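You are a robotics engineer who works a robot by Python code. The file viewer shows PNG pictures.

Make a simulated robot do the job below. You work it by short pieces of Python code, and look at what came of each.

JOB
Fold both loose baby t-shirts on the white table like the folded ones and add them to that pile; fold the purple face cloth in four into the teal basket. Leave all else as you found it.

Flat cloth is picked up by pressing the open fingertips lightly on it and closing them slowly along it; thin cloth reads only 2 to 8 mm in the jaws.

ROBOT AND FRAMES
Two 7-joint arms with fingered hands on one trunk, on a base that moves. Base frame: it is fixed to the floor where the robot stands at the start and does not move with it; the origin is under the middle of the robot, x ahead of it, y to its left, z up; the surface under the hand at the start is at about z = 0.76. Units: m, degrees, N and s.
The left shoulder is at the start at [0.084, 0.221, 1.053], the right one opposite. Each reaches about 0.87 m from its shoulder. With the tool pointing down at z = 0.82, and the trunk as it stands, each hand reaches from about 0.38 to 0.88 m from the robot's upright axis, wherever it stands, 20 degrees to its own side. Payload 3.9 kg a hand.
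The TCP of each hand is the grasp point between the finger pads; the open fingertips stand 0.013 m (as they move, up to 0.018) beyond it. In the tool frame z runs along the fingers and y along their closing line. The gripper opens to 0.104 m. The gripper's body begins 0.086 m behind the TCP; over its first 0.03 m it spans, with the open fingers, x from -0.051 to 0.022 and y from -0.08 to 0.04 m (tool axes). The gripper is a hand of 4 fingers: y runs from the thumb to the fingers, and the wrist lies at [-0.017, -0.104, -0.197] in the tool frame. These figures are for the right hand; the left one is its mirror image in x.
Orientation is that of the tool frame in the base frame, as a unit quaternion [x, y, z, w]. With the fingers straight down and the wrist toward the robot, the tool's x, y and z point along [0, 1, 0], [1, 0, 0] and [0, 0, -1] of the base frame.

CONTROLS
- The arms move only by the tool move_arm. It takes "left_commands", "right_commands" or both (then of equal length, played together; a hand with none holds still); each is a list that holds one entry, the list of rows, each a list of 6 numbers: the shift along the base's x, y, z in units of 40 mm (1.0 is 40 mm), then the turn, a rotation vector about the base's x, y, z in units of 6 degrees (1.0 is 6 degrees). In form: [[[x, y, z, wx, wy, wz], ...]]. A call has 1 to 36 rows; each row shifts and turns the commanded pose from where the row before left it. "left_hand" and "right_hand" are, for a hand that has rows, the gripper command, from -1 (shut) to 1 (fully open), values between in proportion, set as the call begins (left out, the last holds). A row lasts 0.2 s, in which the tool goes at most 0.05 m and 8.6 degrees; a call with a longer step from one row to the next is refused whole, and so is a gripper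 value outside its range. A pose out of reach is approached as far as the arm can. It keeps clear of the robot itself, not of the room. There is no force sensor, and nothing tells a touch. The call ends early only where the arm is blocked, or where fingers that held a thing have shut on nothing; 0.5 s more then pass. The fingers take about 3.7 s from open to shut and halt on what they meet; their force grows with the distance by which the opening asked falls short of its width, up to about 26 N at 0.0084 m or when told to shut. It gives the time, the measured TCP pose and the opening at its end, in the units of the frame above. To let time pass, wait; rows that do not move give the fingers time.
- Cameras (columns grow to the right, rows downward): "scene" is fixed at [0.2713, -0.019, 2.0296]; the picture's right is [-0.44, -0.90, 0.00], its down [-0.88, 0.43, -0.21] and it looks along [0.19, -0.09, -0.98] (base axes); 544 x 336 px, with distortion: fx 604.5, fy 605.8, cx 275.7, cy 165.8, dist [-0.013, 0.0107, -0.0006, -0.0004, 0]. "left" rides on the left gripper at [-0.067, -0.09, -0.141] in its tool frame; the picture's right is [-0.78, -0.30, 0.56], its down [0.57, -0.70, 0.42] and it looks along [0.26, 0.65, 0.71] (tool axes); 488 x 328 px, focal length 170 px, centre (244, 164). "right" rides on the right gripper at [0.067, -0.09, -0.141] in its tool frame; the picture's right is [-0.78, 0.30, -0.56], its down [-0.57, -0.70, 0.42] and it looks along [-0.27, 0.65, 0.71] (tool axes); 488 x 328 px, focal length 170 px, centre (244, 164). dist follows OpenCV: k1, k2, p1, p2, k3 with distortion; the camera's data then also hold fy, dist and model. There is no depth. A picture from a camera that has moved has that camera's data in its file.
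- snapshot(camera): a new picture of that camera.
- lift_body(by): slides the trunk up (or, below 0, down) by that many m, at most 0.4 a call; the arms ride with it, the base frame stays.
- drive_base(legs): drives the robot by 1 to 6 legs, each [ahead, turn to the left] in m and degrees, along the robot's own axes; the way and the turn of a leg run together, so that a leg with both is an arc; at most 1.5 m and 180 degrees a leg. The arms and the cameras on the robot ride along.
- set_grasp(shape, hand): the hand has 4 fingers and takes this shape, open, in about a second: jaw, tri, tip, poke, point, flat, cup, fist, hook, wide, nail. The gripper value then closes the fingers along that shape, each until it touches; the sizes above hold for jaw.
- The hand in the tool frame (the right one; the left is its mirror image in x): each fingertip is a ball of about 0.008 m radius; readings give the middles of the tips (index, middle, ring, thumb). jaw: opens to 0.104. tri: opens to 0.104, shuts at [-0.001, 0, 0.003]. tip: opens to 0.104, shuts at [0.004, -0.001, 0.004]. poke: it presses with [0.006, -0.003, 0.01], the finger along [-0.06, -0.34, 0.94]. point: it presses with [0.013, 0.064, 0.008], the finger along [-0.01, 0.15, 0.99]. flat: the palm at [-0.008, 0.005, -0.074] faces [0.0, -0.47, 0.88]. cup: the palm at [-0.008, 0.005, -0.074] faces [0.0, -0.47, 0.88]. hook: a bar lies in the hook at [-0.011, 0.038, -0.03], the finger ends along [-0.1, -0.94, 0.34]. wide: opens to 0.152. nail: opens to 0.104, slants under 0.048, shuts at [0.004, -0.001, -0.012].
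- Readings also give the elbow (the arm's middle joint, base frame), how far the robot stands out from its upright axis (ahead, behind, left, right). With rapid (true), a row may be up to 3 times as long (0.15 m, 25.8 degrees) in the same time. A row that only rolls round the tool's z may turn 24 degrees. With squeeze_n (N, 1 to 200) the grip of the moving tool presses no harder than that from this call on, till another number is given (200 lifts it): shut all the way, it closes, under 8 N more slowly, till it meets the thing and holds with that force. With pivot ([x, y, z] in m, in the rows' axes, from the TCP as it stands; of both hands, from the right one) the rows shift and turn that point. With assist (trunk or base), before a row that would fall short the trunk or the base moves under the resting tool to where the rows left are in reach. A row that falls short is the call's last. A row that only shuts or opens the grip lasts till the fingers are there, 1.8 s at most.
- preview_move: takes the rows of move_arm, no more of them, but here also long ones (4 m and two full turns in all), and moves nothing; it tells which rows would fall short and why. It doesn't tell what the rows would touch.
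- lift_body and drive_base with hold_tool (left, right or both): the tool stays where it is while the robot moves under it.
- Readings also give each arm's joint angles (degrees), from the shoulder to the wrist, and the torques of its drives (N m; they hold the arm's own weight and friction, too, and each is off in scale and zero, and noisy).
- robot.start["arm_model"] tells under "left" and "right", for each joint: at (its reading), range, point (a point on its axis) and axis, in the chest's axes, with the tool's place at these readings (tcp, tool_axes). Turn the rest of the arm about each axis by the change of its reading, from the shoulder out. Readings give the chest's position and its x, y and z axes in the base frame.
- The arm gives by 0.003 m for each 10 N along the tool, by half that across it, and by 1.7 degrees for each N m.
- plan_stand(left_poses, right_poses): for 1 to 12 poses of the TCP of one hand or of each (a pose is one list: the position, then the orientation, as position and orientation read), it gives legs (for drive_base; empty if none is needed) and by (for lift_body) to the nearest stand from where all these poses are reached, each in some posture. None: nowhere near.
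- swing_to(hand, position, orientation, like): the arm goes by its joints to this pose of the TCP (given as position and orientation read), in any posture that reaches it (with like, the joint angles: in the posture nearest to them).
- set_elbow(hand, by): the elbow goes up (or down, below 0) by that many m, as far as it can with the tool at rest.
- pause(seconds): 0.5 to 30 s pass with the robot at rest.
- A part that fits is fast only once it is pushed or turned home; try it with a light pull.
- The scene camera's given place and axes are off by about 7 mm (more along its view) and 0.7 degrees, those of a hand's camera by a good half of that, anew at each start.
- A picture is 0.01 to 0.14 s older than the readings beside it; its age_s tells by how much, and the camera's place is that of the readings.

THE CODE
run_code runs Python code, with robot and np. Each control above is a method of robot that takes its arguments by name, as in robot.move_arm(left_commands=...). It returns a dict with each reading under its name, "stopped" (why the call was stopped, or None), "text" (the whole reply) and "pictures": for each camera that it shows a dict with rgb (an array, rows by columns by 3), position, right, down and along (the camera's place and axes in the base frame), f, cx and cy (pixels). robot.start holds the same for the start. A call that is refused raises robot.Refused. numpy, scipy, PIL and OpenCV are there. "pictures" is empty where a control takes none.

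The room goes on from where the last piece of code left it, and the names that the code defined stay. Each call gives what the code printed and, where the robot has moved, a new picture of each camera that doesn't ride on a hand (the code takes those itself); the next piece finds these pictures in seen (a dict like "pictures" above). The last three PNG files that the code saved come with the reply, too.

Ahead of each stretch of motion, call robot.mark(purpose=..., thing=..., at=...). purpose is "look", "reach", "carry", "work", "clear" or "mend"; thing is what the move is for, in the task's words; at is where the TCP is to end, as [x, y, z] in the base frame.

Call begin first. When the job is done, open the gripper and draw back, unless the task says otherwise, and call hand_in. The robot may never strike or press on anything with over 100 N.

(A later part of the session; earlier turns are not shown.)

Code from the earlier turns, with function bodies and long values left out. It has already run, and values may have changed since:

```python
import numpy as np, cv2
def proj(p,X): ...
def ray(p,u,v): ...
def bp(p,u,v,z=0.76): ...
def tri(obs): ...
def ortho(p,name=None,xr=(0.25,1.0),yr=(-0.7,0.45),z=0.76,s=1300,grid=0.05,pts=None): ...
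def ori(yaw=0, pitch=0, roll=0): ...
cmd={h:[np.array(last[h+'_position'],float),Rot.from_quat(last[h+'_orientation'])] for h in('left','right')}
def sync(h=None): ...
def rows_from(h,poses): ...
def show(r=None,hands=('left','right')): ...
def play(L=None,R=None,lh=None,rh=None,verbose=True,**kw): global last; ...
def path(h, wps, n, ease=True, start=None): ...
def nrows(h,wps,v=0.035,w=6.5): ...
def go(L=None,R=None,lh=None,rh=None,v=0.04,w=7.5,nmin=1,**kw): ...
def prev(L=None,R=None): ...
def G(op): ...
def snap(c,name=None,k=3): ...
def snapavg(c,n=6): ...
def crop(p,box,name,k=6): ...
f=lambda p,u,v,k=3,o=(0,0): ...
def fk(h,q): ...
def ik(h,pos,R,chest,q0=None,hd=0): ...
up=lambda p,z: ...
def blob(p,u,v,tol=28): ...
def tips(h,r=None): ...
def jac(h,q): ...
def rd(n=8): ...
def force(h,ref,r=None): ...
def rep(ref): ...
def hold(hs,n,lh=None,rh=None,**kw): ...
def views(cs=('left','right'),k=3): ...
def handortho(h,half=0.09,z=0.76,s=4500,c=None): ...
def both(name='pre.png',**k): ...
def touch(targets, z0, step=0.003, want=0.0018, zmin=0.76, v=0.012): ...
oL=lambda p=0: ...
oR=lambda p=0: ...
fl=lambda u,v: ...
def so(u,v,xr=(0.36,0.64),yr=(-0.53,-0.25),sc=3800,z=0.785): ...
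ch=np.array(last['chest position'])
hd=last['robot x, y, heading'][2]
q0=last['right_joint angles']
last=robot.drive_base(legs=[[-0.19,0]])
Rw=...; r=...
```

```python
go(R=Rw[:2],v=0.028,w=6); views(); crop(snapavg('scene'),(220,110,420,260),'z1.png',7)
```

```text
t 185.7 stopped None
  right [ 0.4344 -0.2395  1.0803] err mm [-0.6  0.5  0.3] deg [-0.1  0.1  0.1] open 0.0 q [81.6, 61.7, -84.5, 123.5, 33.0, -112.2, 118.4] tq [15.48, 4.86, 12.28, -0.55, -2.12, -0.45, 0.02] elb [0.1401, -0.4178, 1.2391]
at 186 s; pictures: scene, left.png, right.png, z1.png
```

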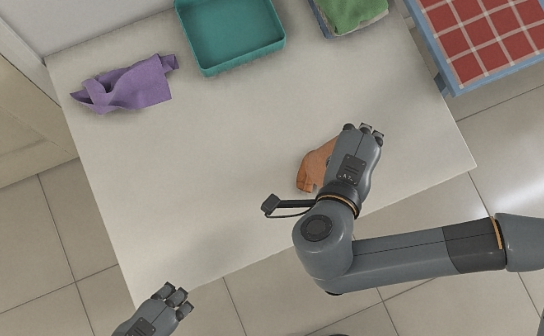

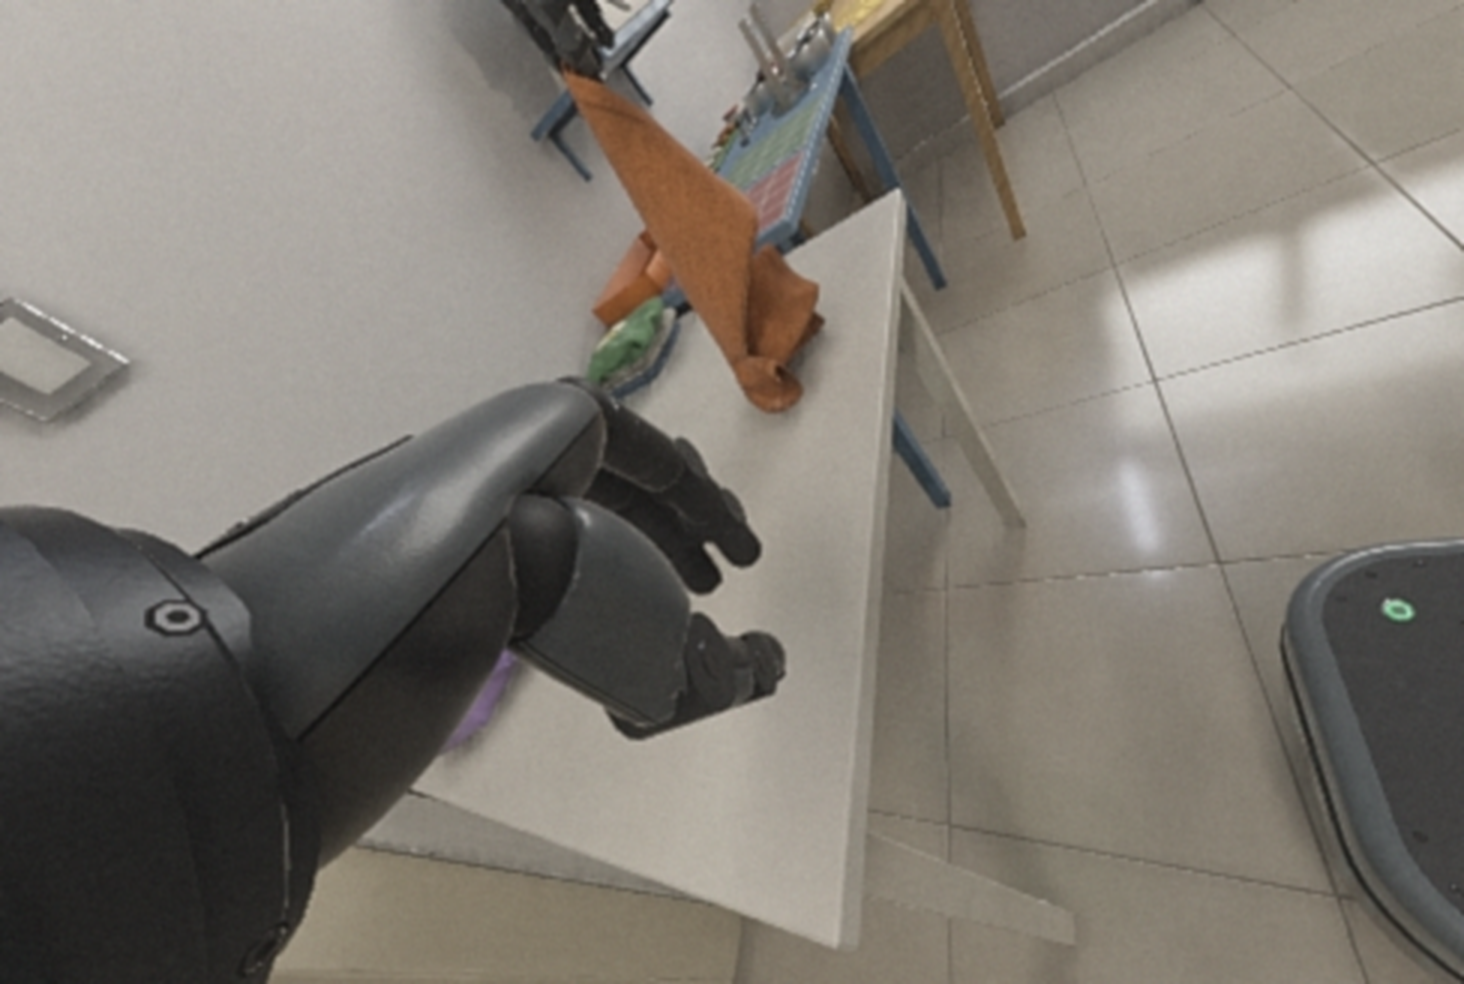

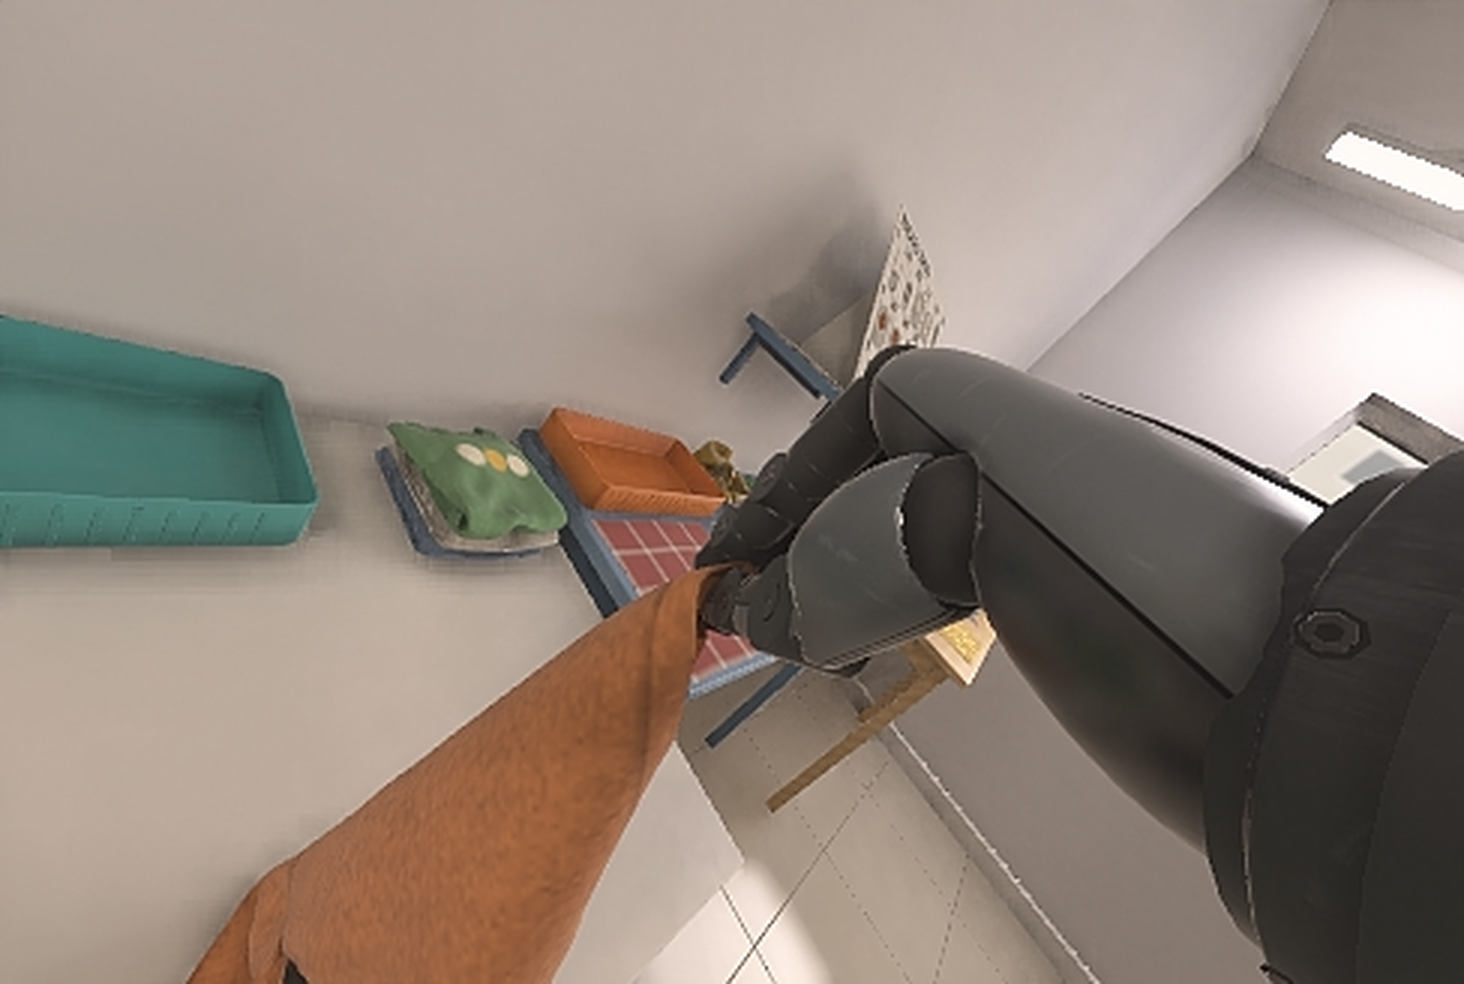

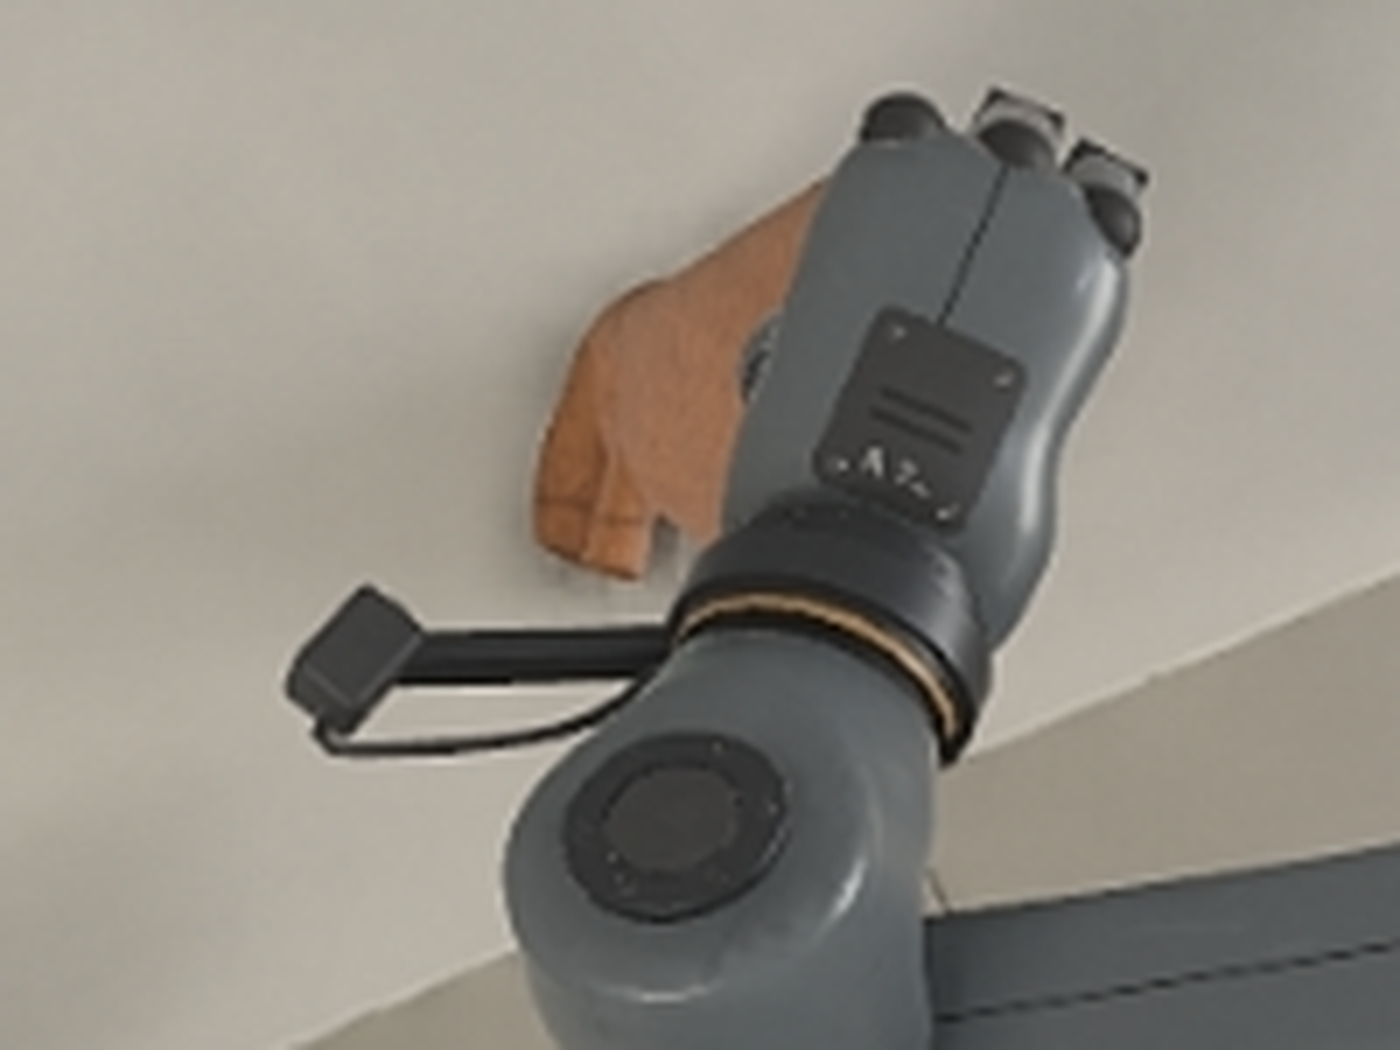

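```python
show()
print([(np.round(p,3)) for p,_ in Rw])
p=snapavg('scene',3)
crop(p,(0,0,544,336),'s.png',2)
views(['left','right'])
```

```text
t 185.7 stopped None
  left [0.3138 0.1569 0.9302] err mm [-0.3  0.   0.2] deg [0. 0. 0.] open 0.0247 q [71.0, 104.8, -96.2, 142.5, 91.6, -12.7, -14.2] tq [8.23, 4.85, 5.94, -0.69, -0.55, 0.86, -0.11] elb [0.0351, 0.4939, 1.2799]
  right [ 0.4344 -0.2395  1.0803] err mm [-0.6  0.5  0.3] deg [-0.1  0.1  0.1] open 0.0 q [81.6, 61.7, -84.5, 123.5, 33.0, -112.2, 118.4] tq [15.48, 4.86, 12.28, -0.55, -2.12, -0.45, 0.02] elb [0.1401, -0.4178, 1.2391]
<lambda> (p, z)
[array([ 0.42, -0.22,  1.19]), array([ 0.435, -0.24 ,  1.08 ]), array([ 0.51 , -0.225,  0.99 ]), array([ 0.6  , -0.205,  0.895]), array([ 0.675, -0.19 ,  0.835])]
at 186 s; pictures: s.png, left.png, right.png
```

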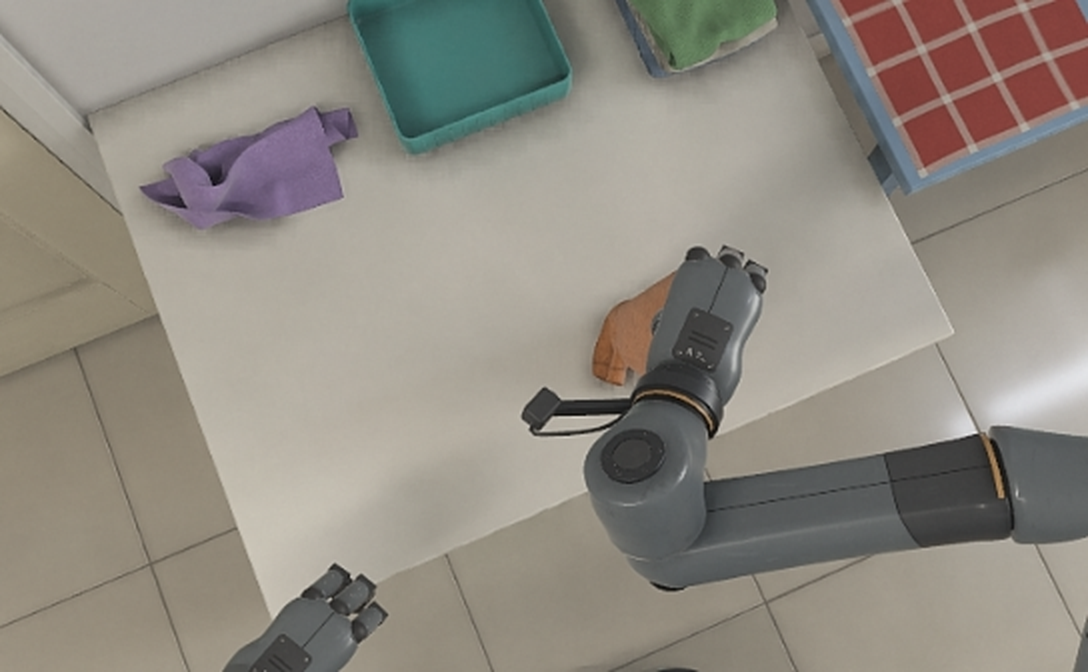

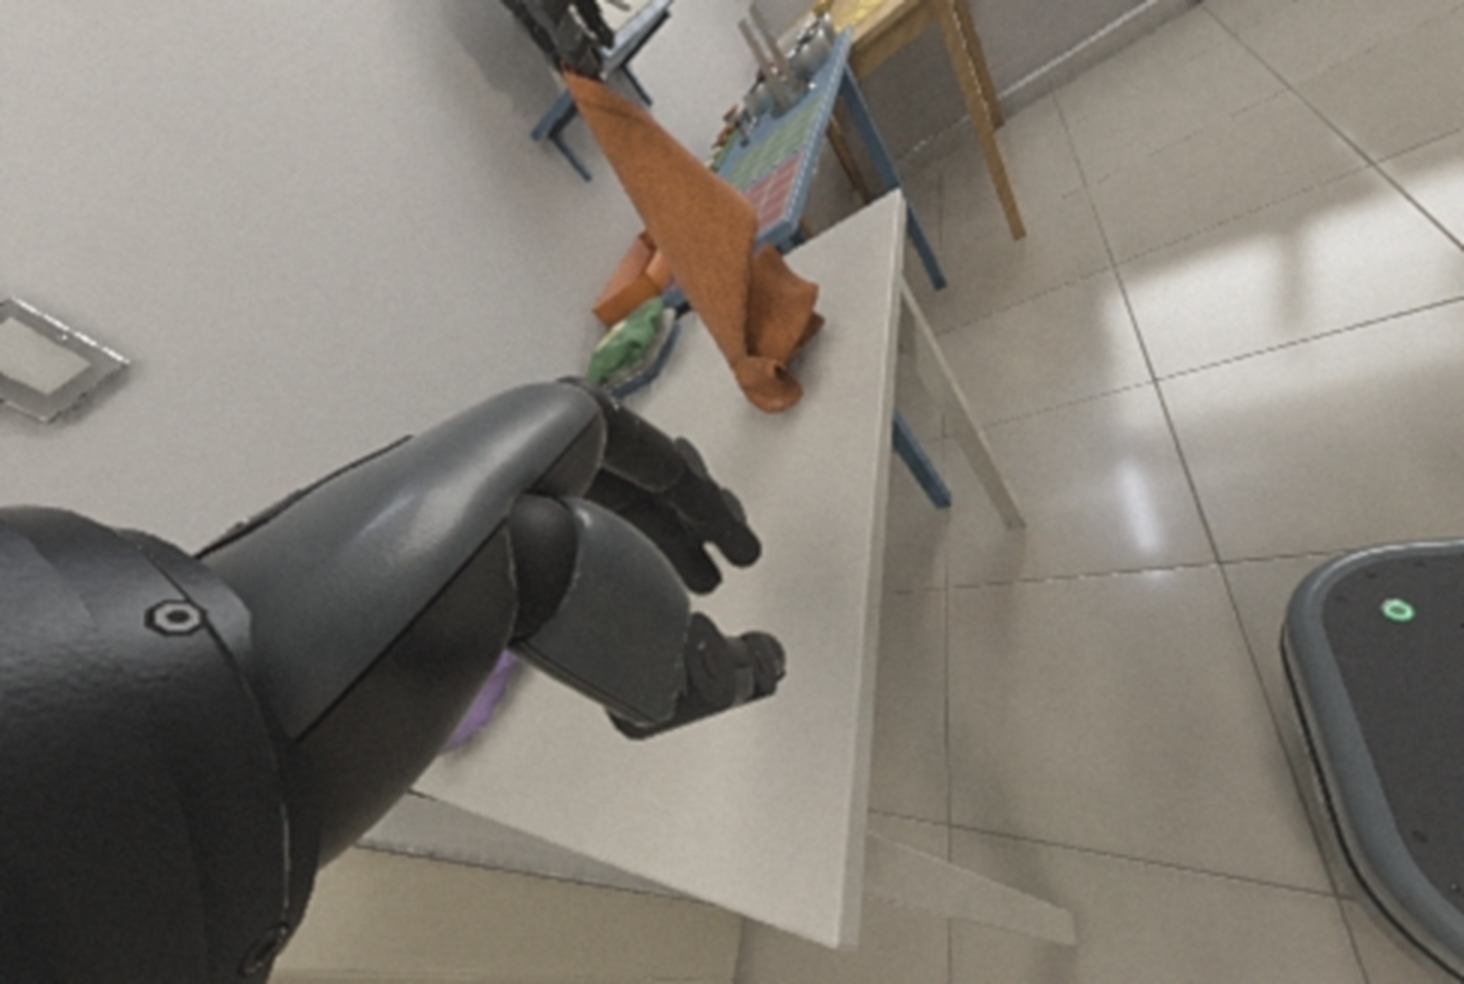

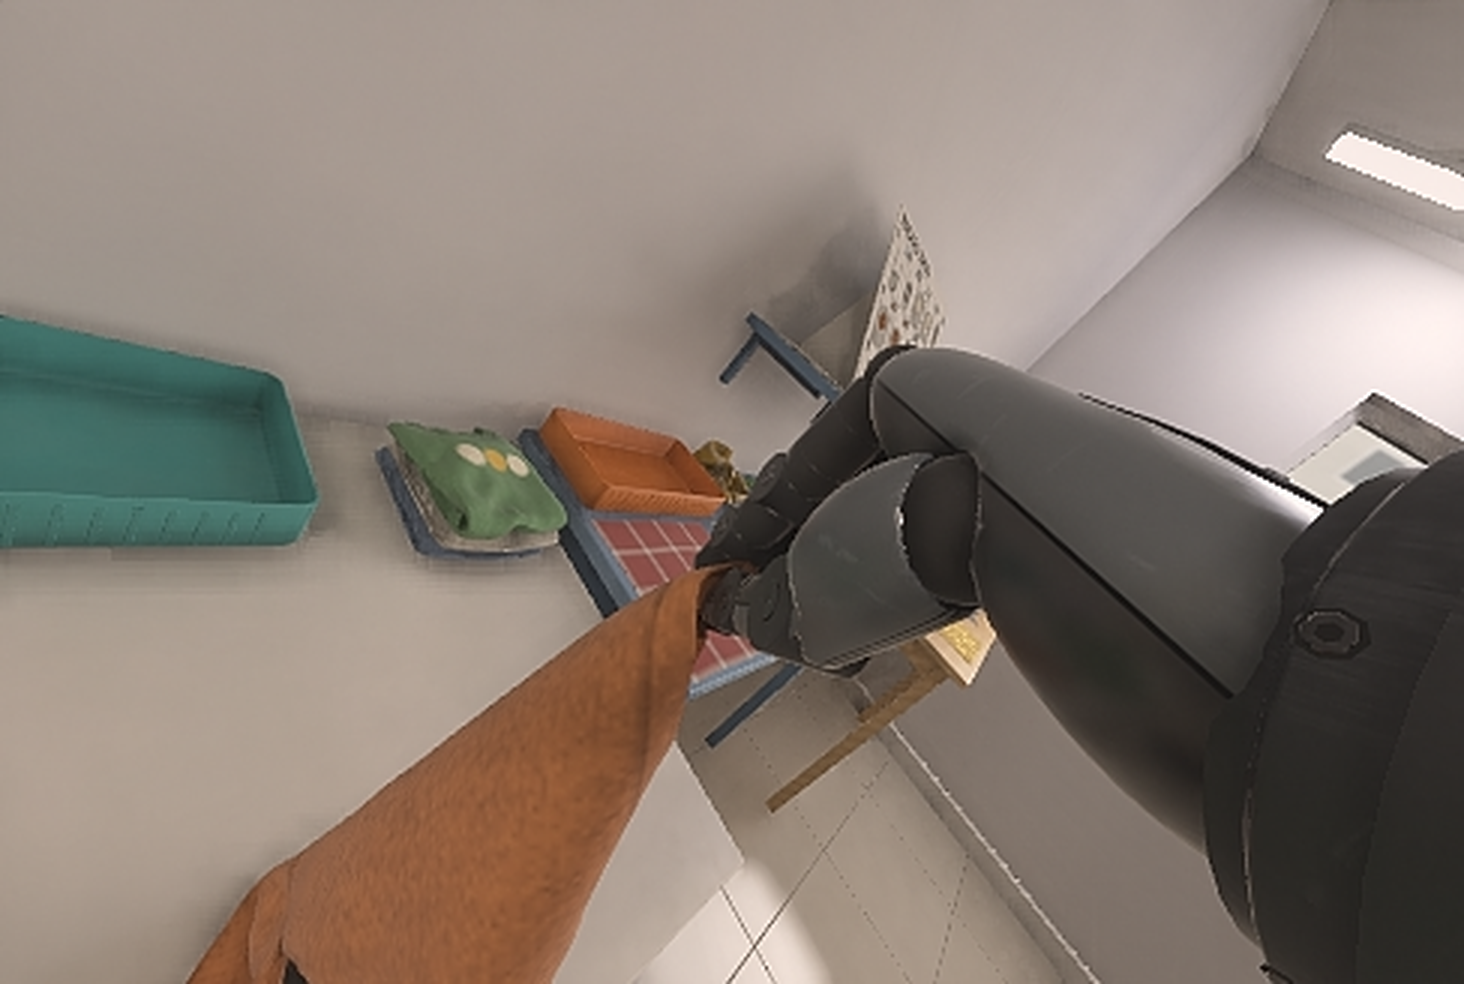

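```python
robot.mark(purpose='work',thing='orange baby t-shirt',at=[0.675,-0.19,0.835])
go(R=Rw[2:])
p=snapavg('scene',4)
ortho(p,'o.png',xr=(0.3,0.8),yr=(-0.5,0.1),s=2000)
views(['left','right'])
```

```text
t 189.0 stopped None
  right [ 0.6737 -0.1896  0.835 ] err mm [-1.3  0.4  0. ] deg [ 0.  -0.1  0. ] open 0.0 q [70.8, 13.9, -98.8, 30.9, 32.6, -41.6, 97.3] tq [22.1, 4.18, 5.77, -2.87, -1.21, -0.03, 0.02] elb [0.2021, -0.227, 1.103]
at 189 s; pictures: scene, o.png, left.png, right.png
```

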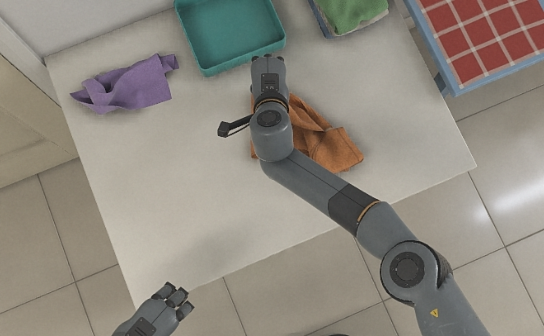

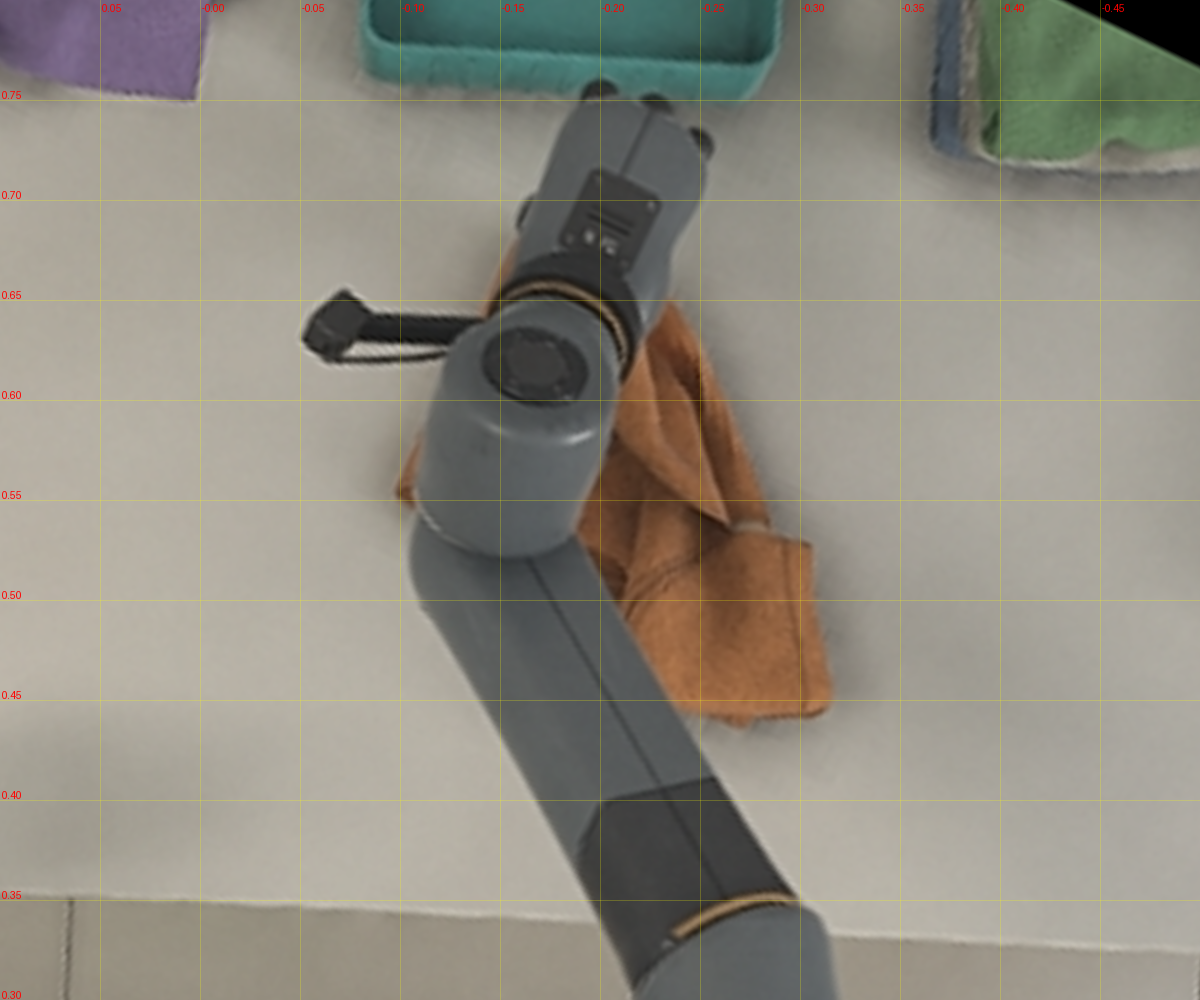

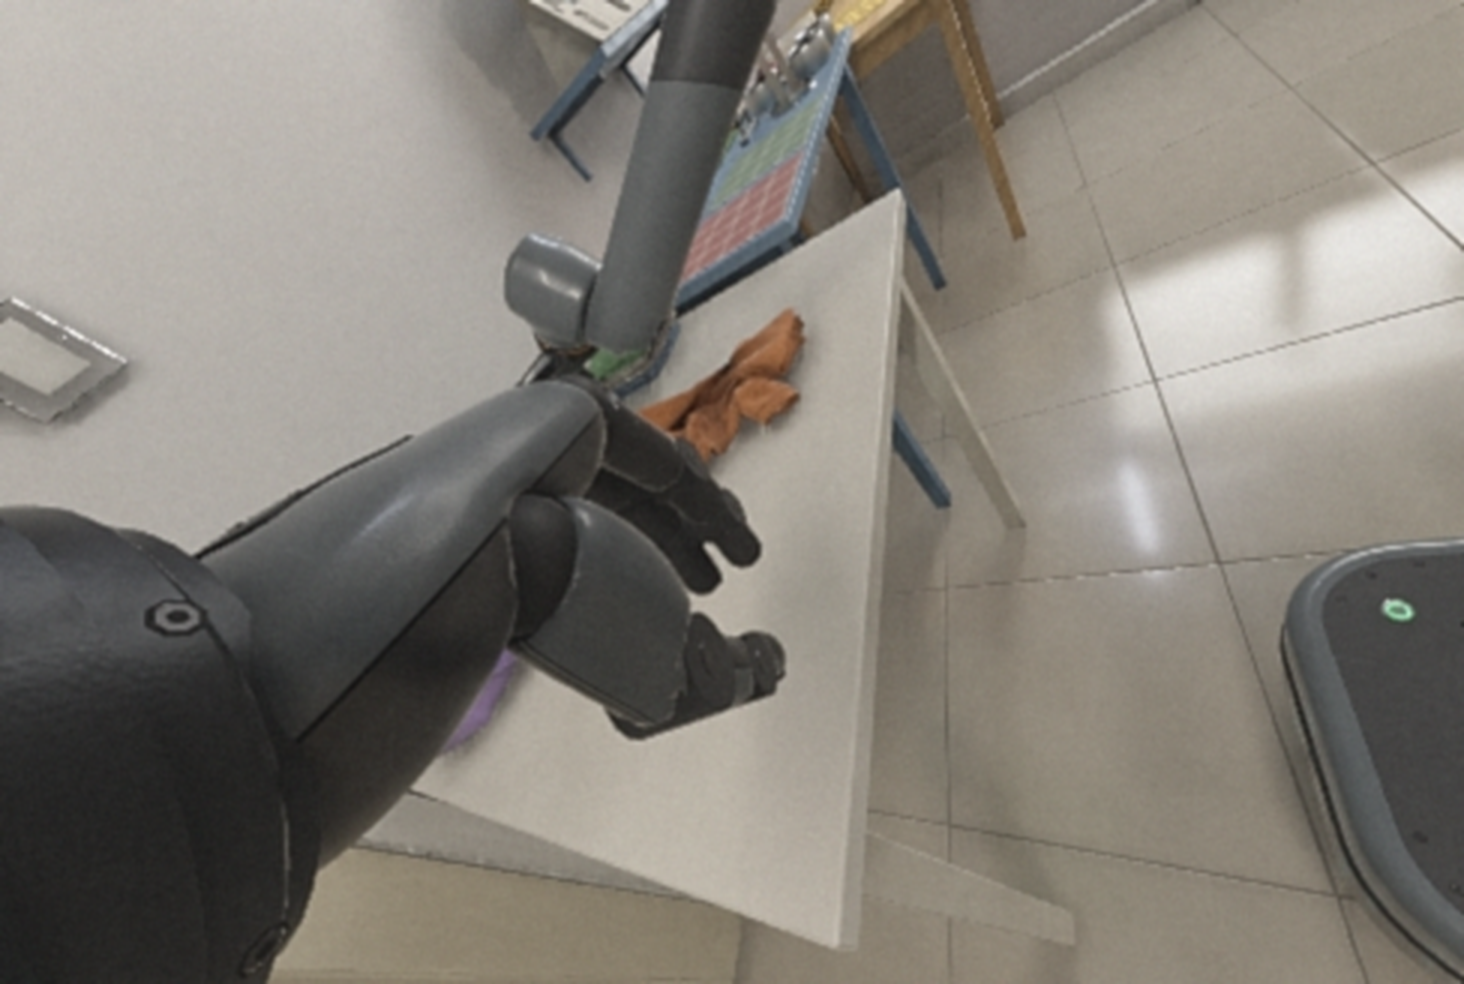

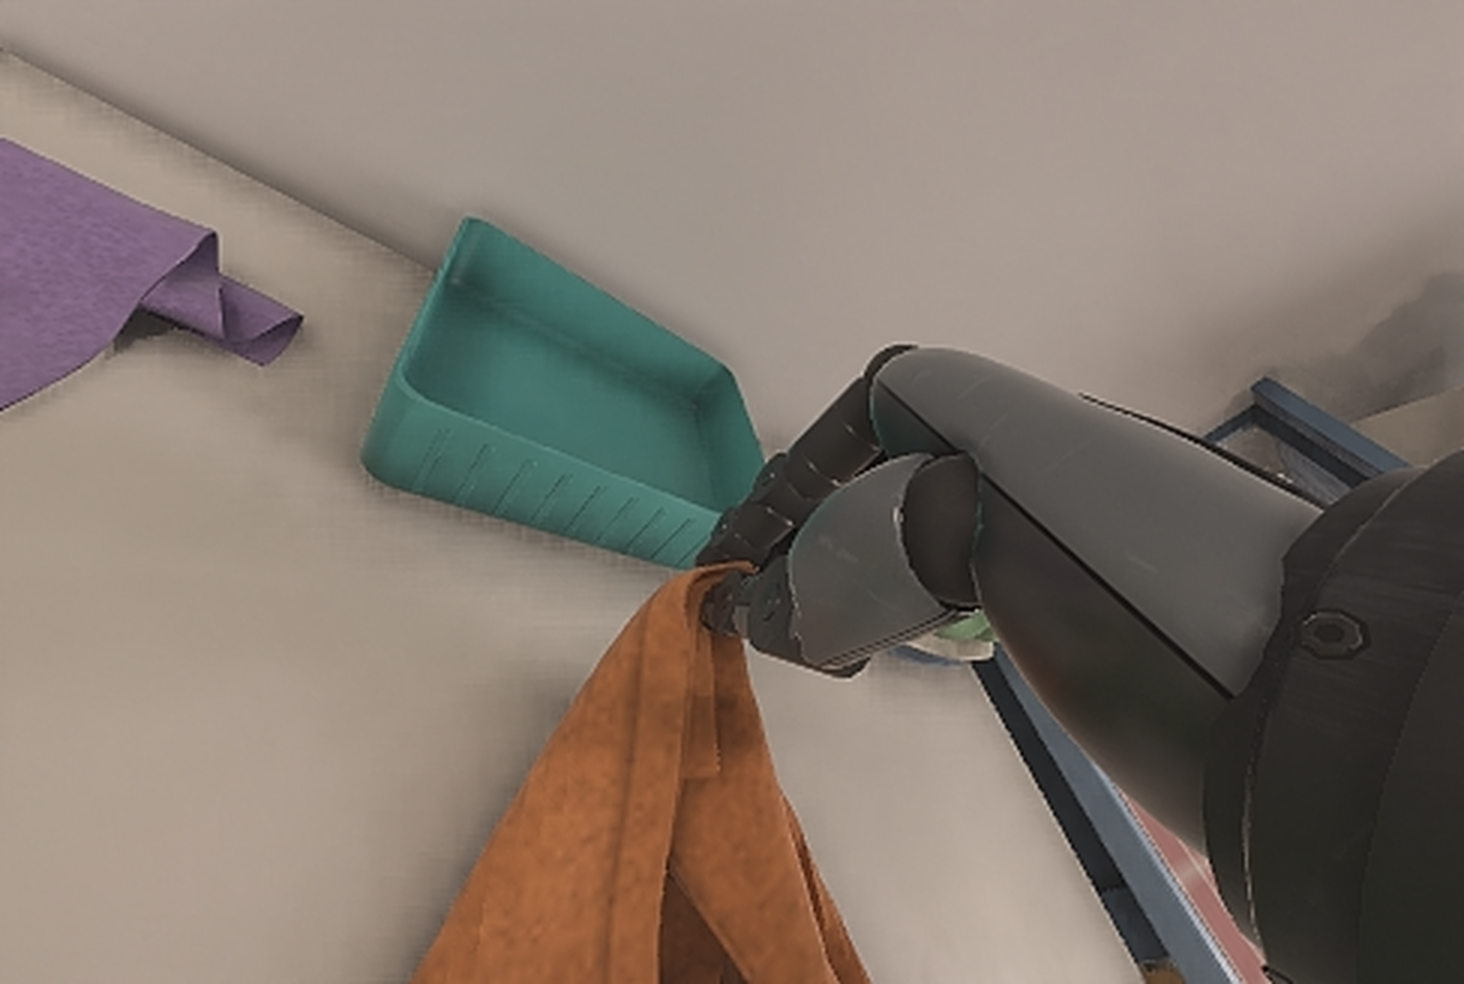

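```python
pl=snapavg('left',8)
crop(pl,(200,90,290,165),'l.png',14)
p=snapavg('scene',6)
crop(p,(230,80,380,190),'s.png',9)
for uv in [(768,405),(795,395),(700,450),(715,455),(800,320)]:
    print(uv,np.round(bp(pl,uv[0]/3,uv[1]/3,0.765),3))
```

```text
(768, 405) [ 0.481 -0.174  0.765]
(795, 395) [ 0.446 -0.172  0.765]
(700, 450) [ 0.573 -0.142  0.765]
(715, 455) [ 0.544 -0.124  0.765]
(800, 320) [ 0.461 -0.314  0.765]
at 189 s; pictures: l.png, s.png
```

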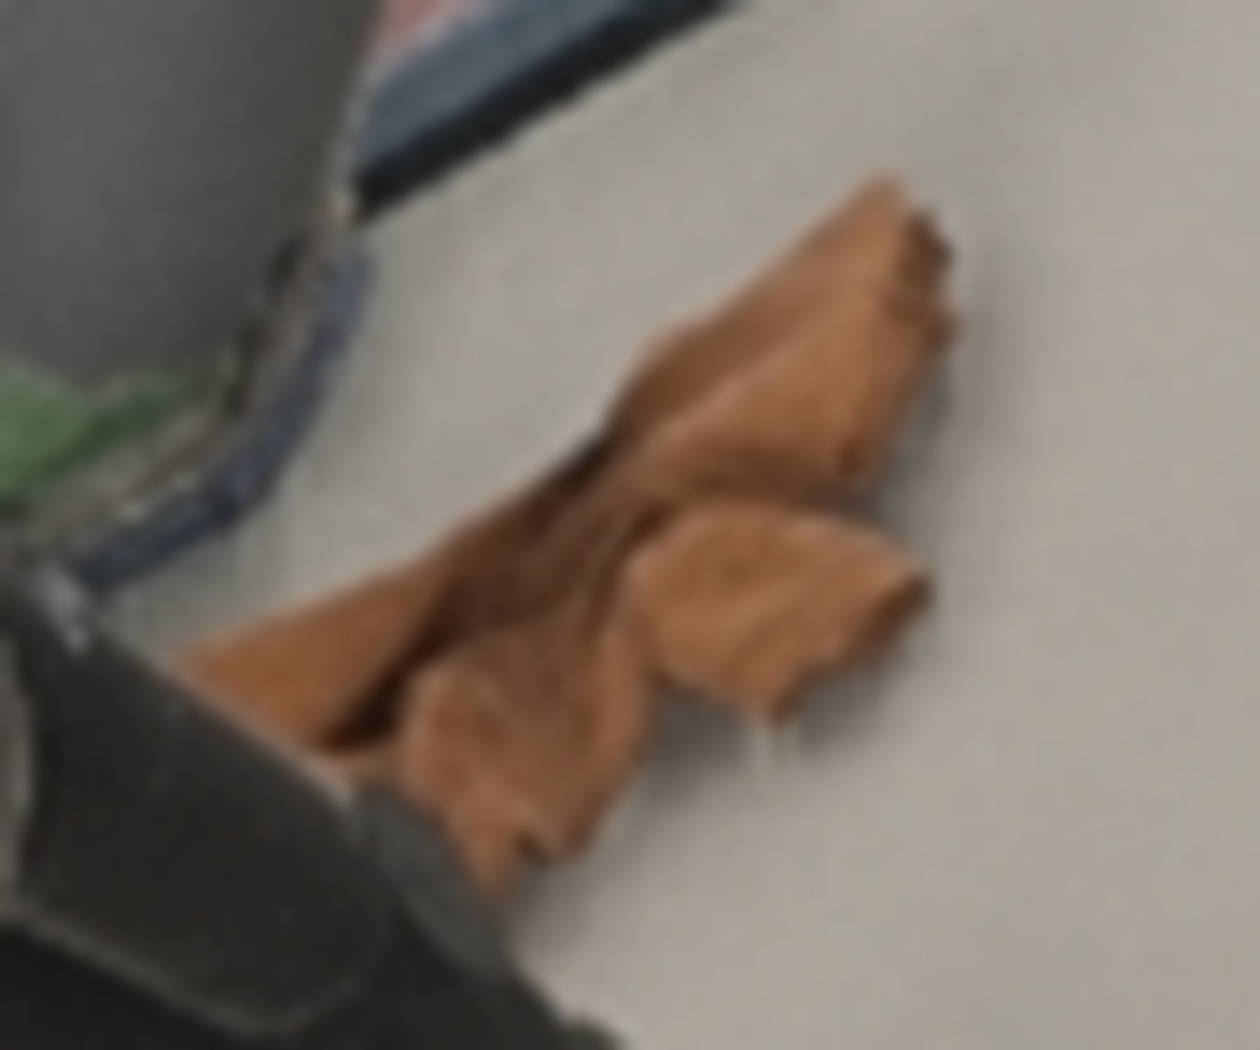

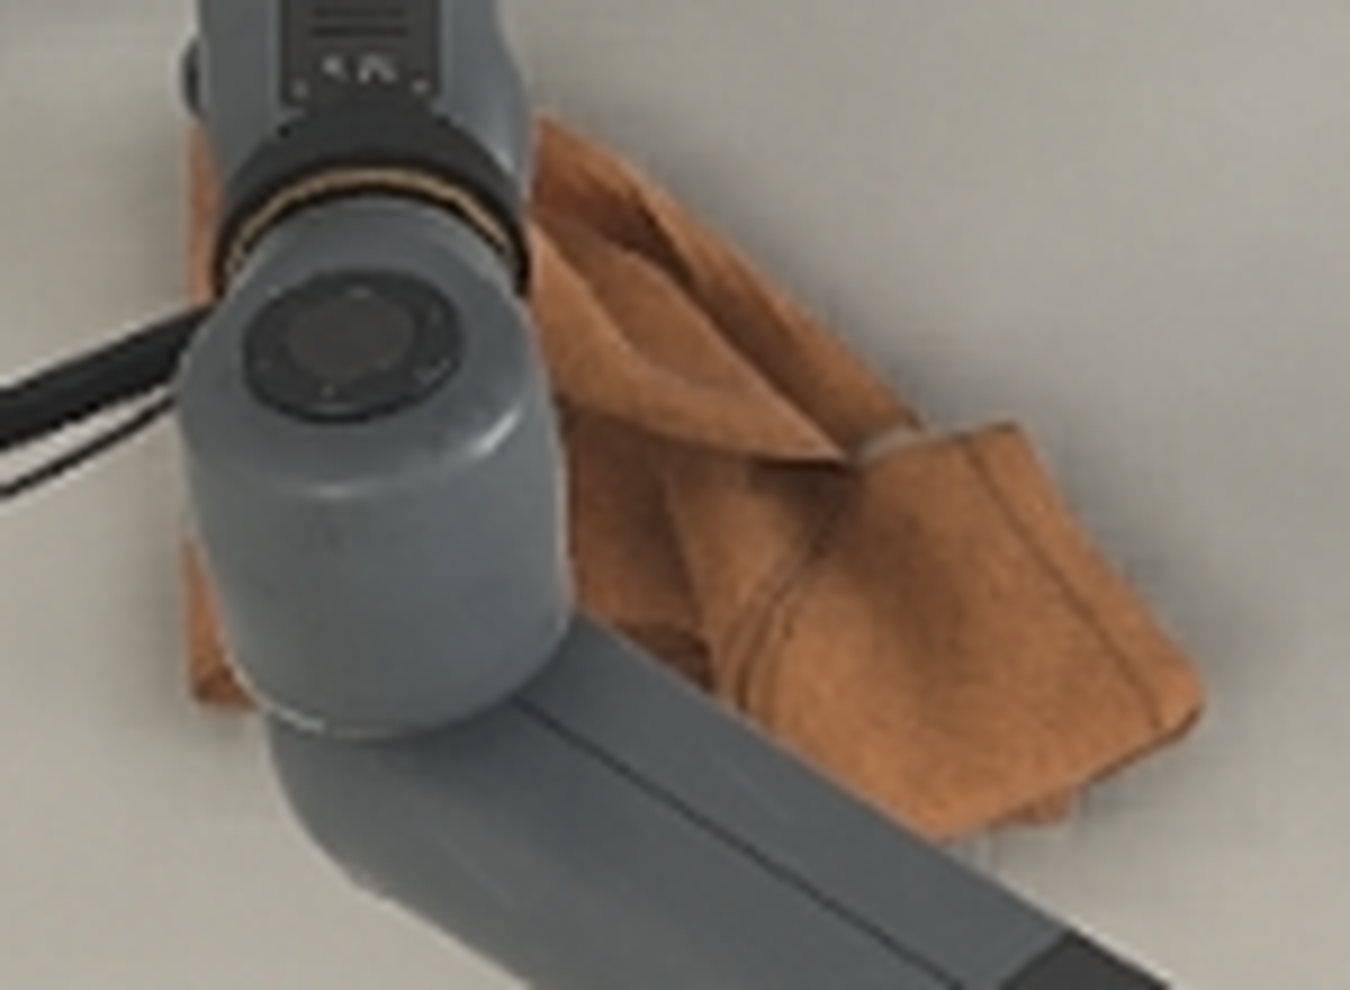

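```python
tgt=(np.array([0.46,-0.005,0.865]),ori(-62,5))
r=prev(L=[tgt]); print(r['text'][:300])
robot.mark(purpose='reach',thing='orange baby t-shirt',at=[0.46,-0.005,0.865])
go(L=[tgt],lh=G(0.034))
pl=snapavg('left',6)
views(['left'])
ortho(pl,'ol.png',xr=(0.38,0.72),yr=(-0.36,0.0),z=0.77,s=3000)
```

```text
every row is in reach
left fingertips at the last pose, as now bent (base frame): [[0.461, -0.027, 0.863], [0.478, -0.018, 0.863], [0.496, -0.008, 0.867], [0.449, 0.013, 0.861]]
every row is in reach
left fingertips at the last pose, as now bent (base frame): [[0.461, -0.027, 0.863], [0.478, -0.018, 0.863], [0.496, -0.008, 0.867], [0.449, 0.013, 0.861]]
t 191.4 stopped None
  left [ 0.4595 -0.0052  0.8659] err mm [-0.5 -0.2  0.9] deg [-0.4 -0.2 -0.2] open 0.0335 q [73.1, 55.9, -92.3, 102.8, 70.7, -23.2, 15.0] tq [15.82, 5.89, 8.4, -0.34, -0.87, 0.87, -0.02] elb [0.22, 0.3679, 1.1891]
at 191 s; pictures: scene, left.png, ol.png
```

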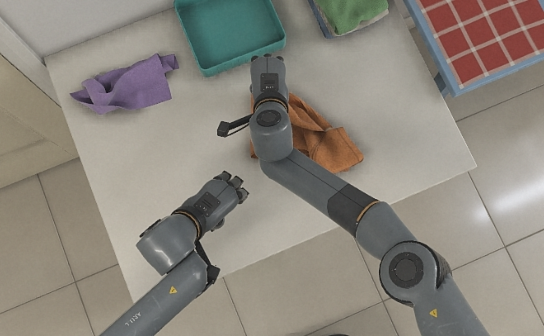

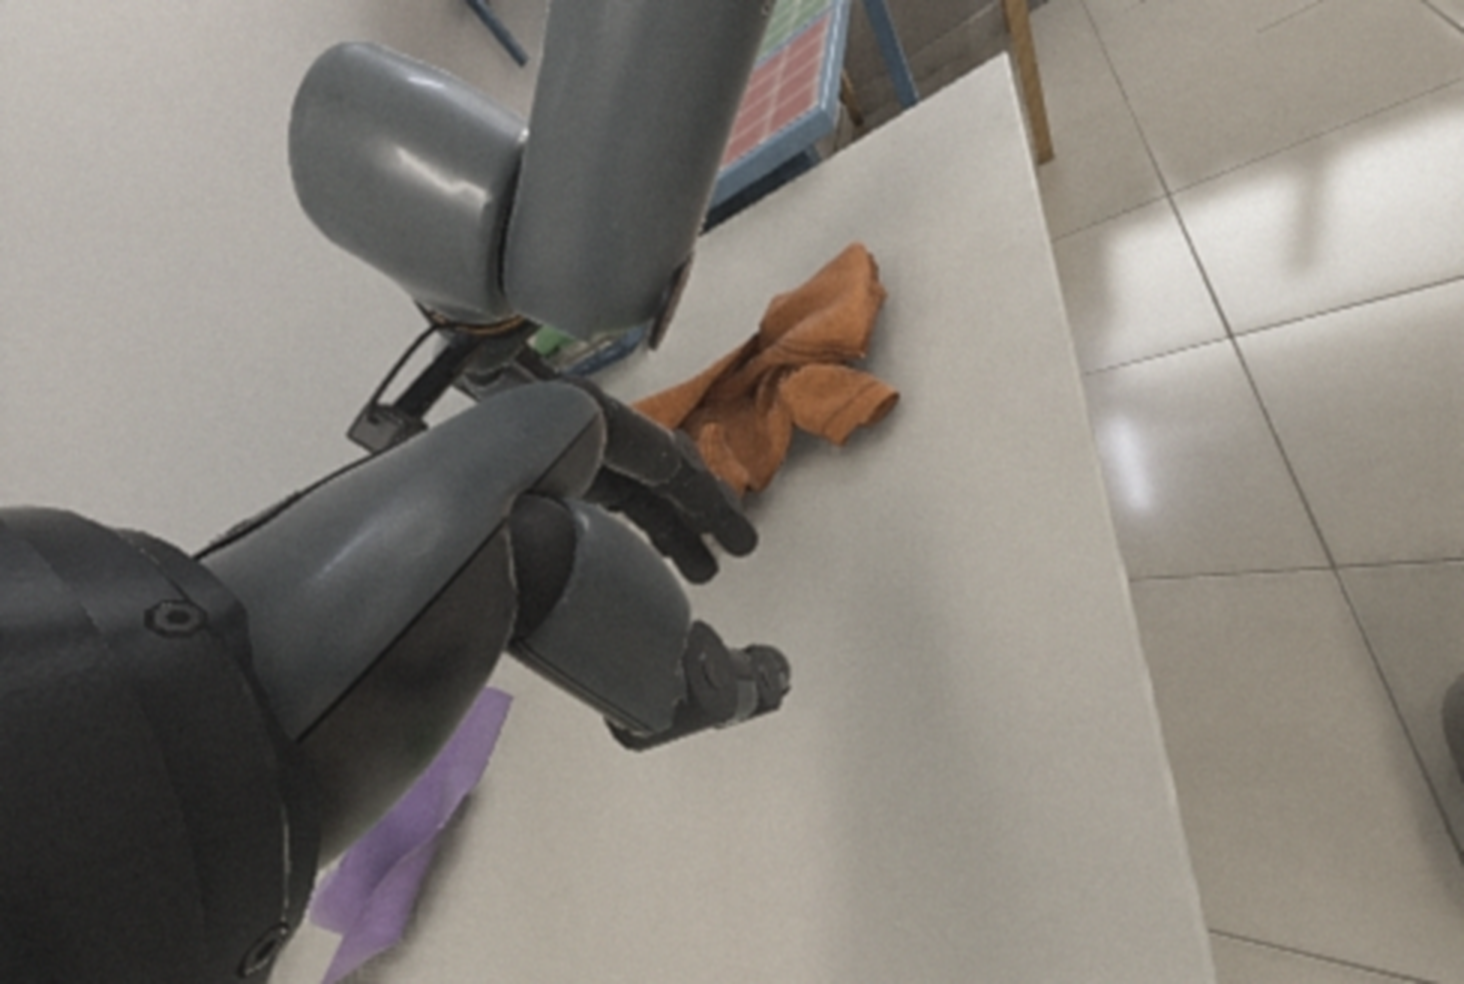

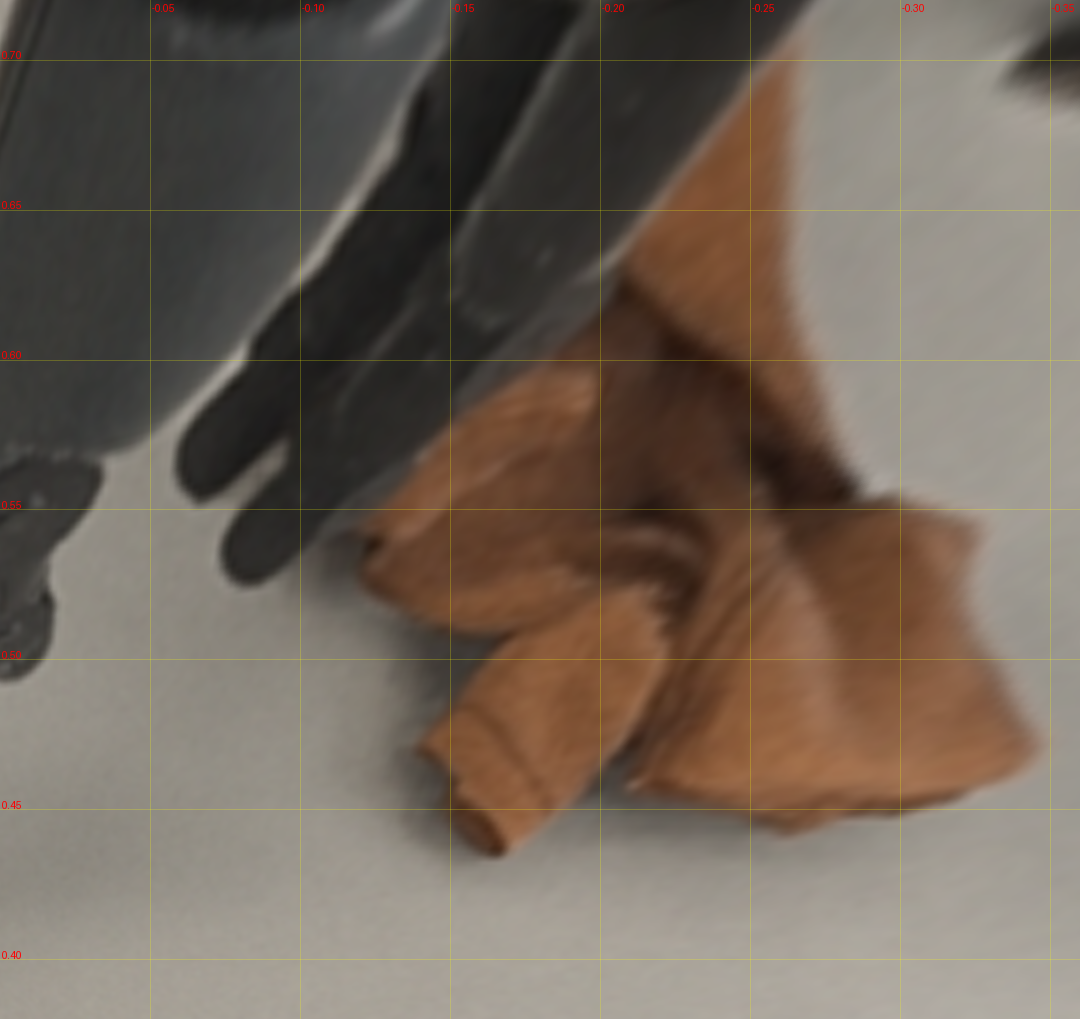

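```python
pr=snapavg('right',6); p=snapavg('scene',6)
print(pr['position'],pl['position'])
for uv in [(690,600),(685,700),(670,870),(660,980),(740,980),(415,980),(870,980),(718,775),(830,980)]:
    print(uv,[np.round(bp(pr,uv[0]/3,uv[1]/3,z),3).tolist() for z in (0.765,0.785,0.805,0.825)])
crop(pl,(200,70,310,175),'l.png',11)
crop(pr,(120,170,320,328),'r.png',6)
```

```text
[ 0.5843 -0.0743  0.9421] [0.352  0.0545 0.9978]
(690, 600) [[0.723, -0.234, 0.765], [0.707, -0.216, 0.785], [0.692, -0.198, 0.805], [0.676, -0.18, 0.825]]
(685, 700) [[0.669, -0.219, 0.765], [0.659, -0.203, 0.785], [0.65, -0.186, 0.805], [0.64, -0.17, 0.825]]
(670, 870) [[0.609, -0.2, 0.765], [0.606, -0.186, 0.785], [0.603, -0.171, 0.805], [0.601, -0.157, 0.825]]
(660, 980) [[0.583, -0.191, 0.765], [0.583, -0.178, 0.785], [0.583, -0.165, 0.805], [0.583, -0.152, 0.825]]
(740, 980) [[0.576, -0.222, 0.765], [0.577, -0.205, 0.785], [0.578, -0.188, 0.805], [0.579, -0.172, 0.825]]
(415, 980) [[0.596, -0.124, 0.765], [0.595, -0.118, 0.785], [0.594, -0.113, 0.805], [0.592, -0.107, 0.825]]
(870, 980) [[0.564, -0.285, 0.765], [0.566, -0.261, 0.785], [0.568, -0.237, 0.805], [0.571, -0.213, 0.825]]
(718, 775) [[0.638, -0.229, 0.765], [0.632, -0.212, 0.785], [0.626, -0.194, 0.805], [0.62, -0.177, 0.825]]
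(830, 980) [[0.568, -0.263, 0.765], [0.57, -0.242, 0.785], [0.572, -0.22, 0.805], [0.573, -0.199, 0.825]]
at 191 s; pictures: l.png, r.png
```

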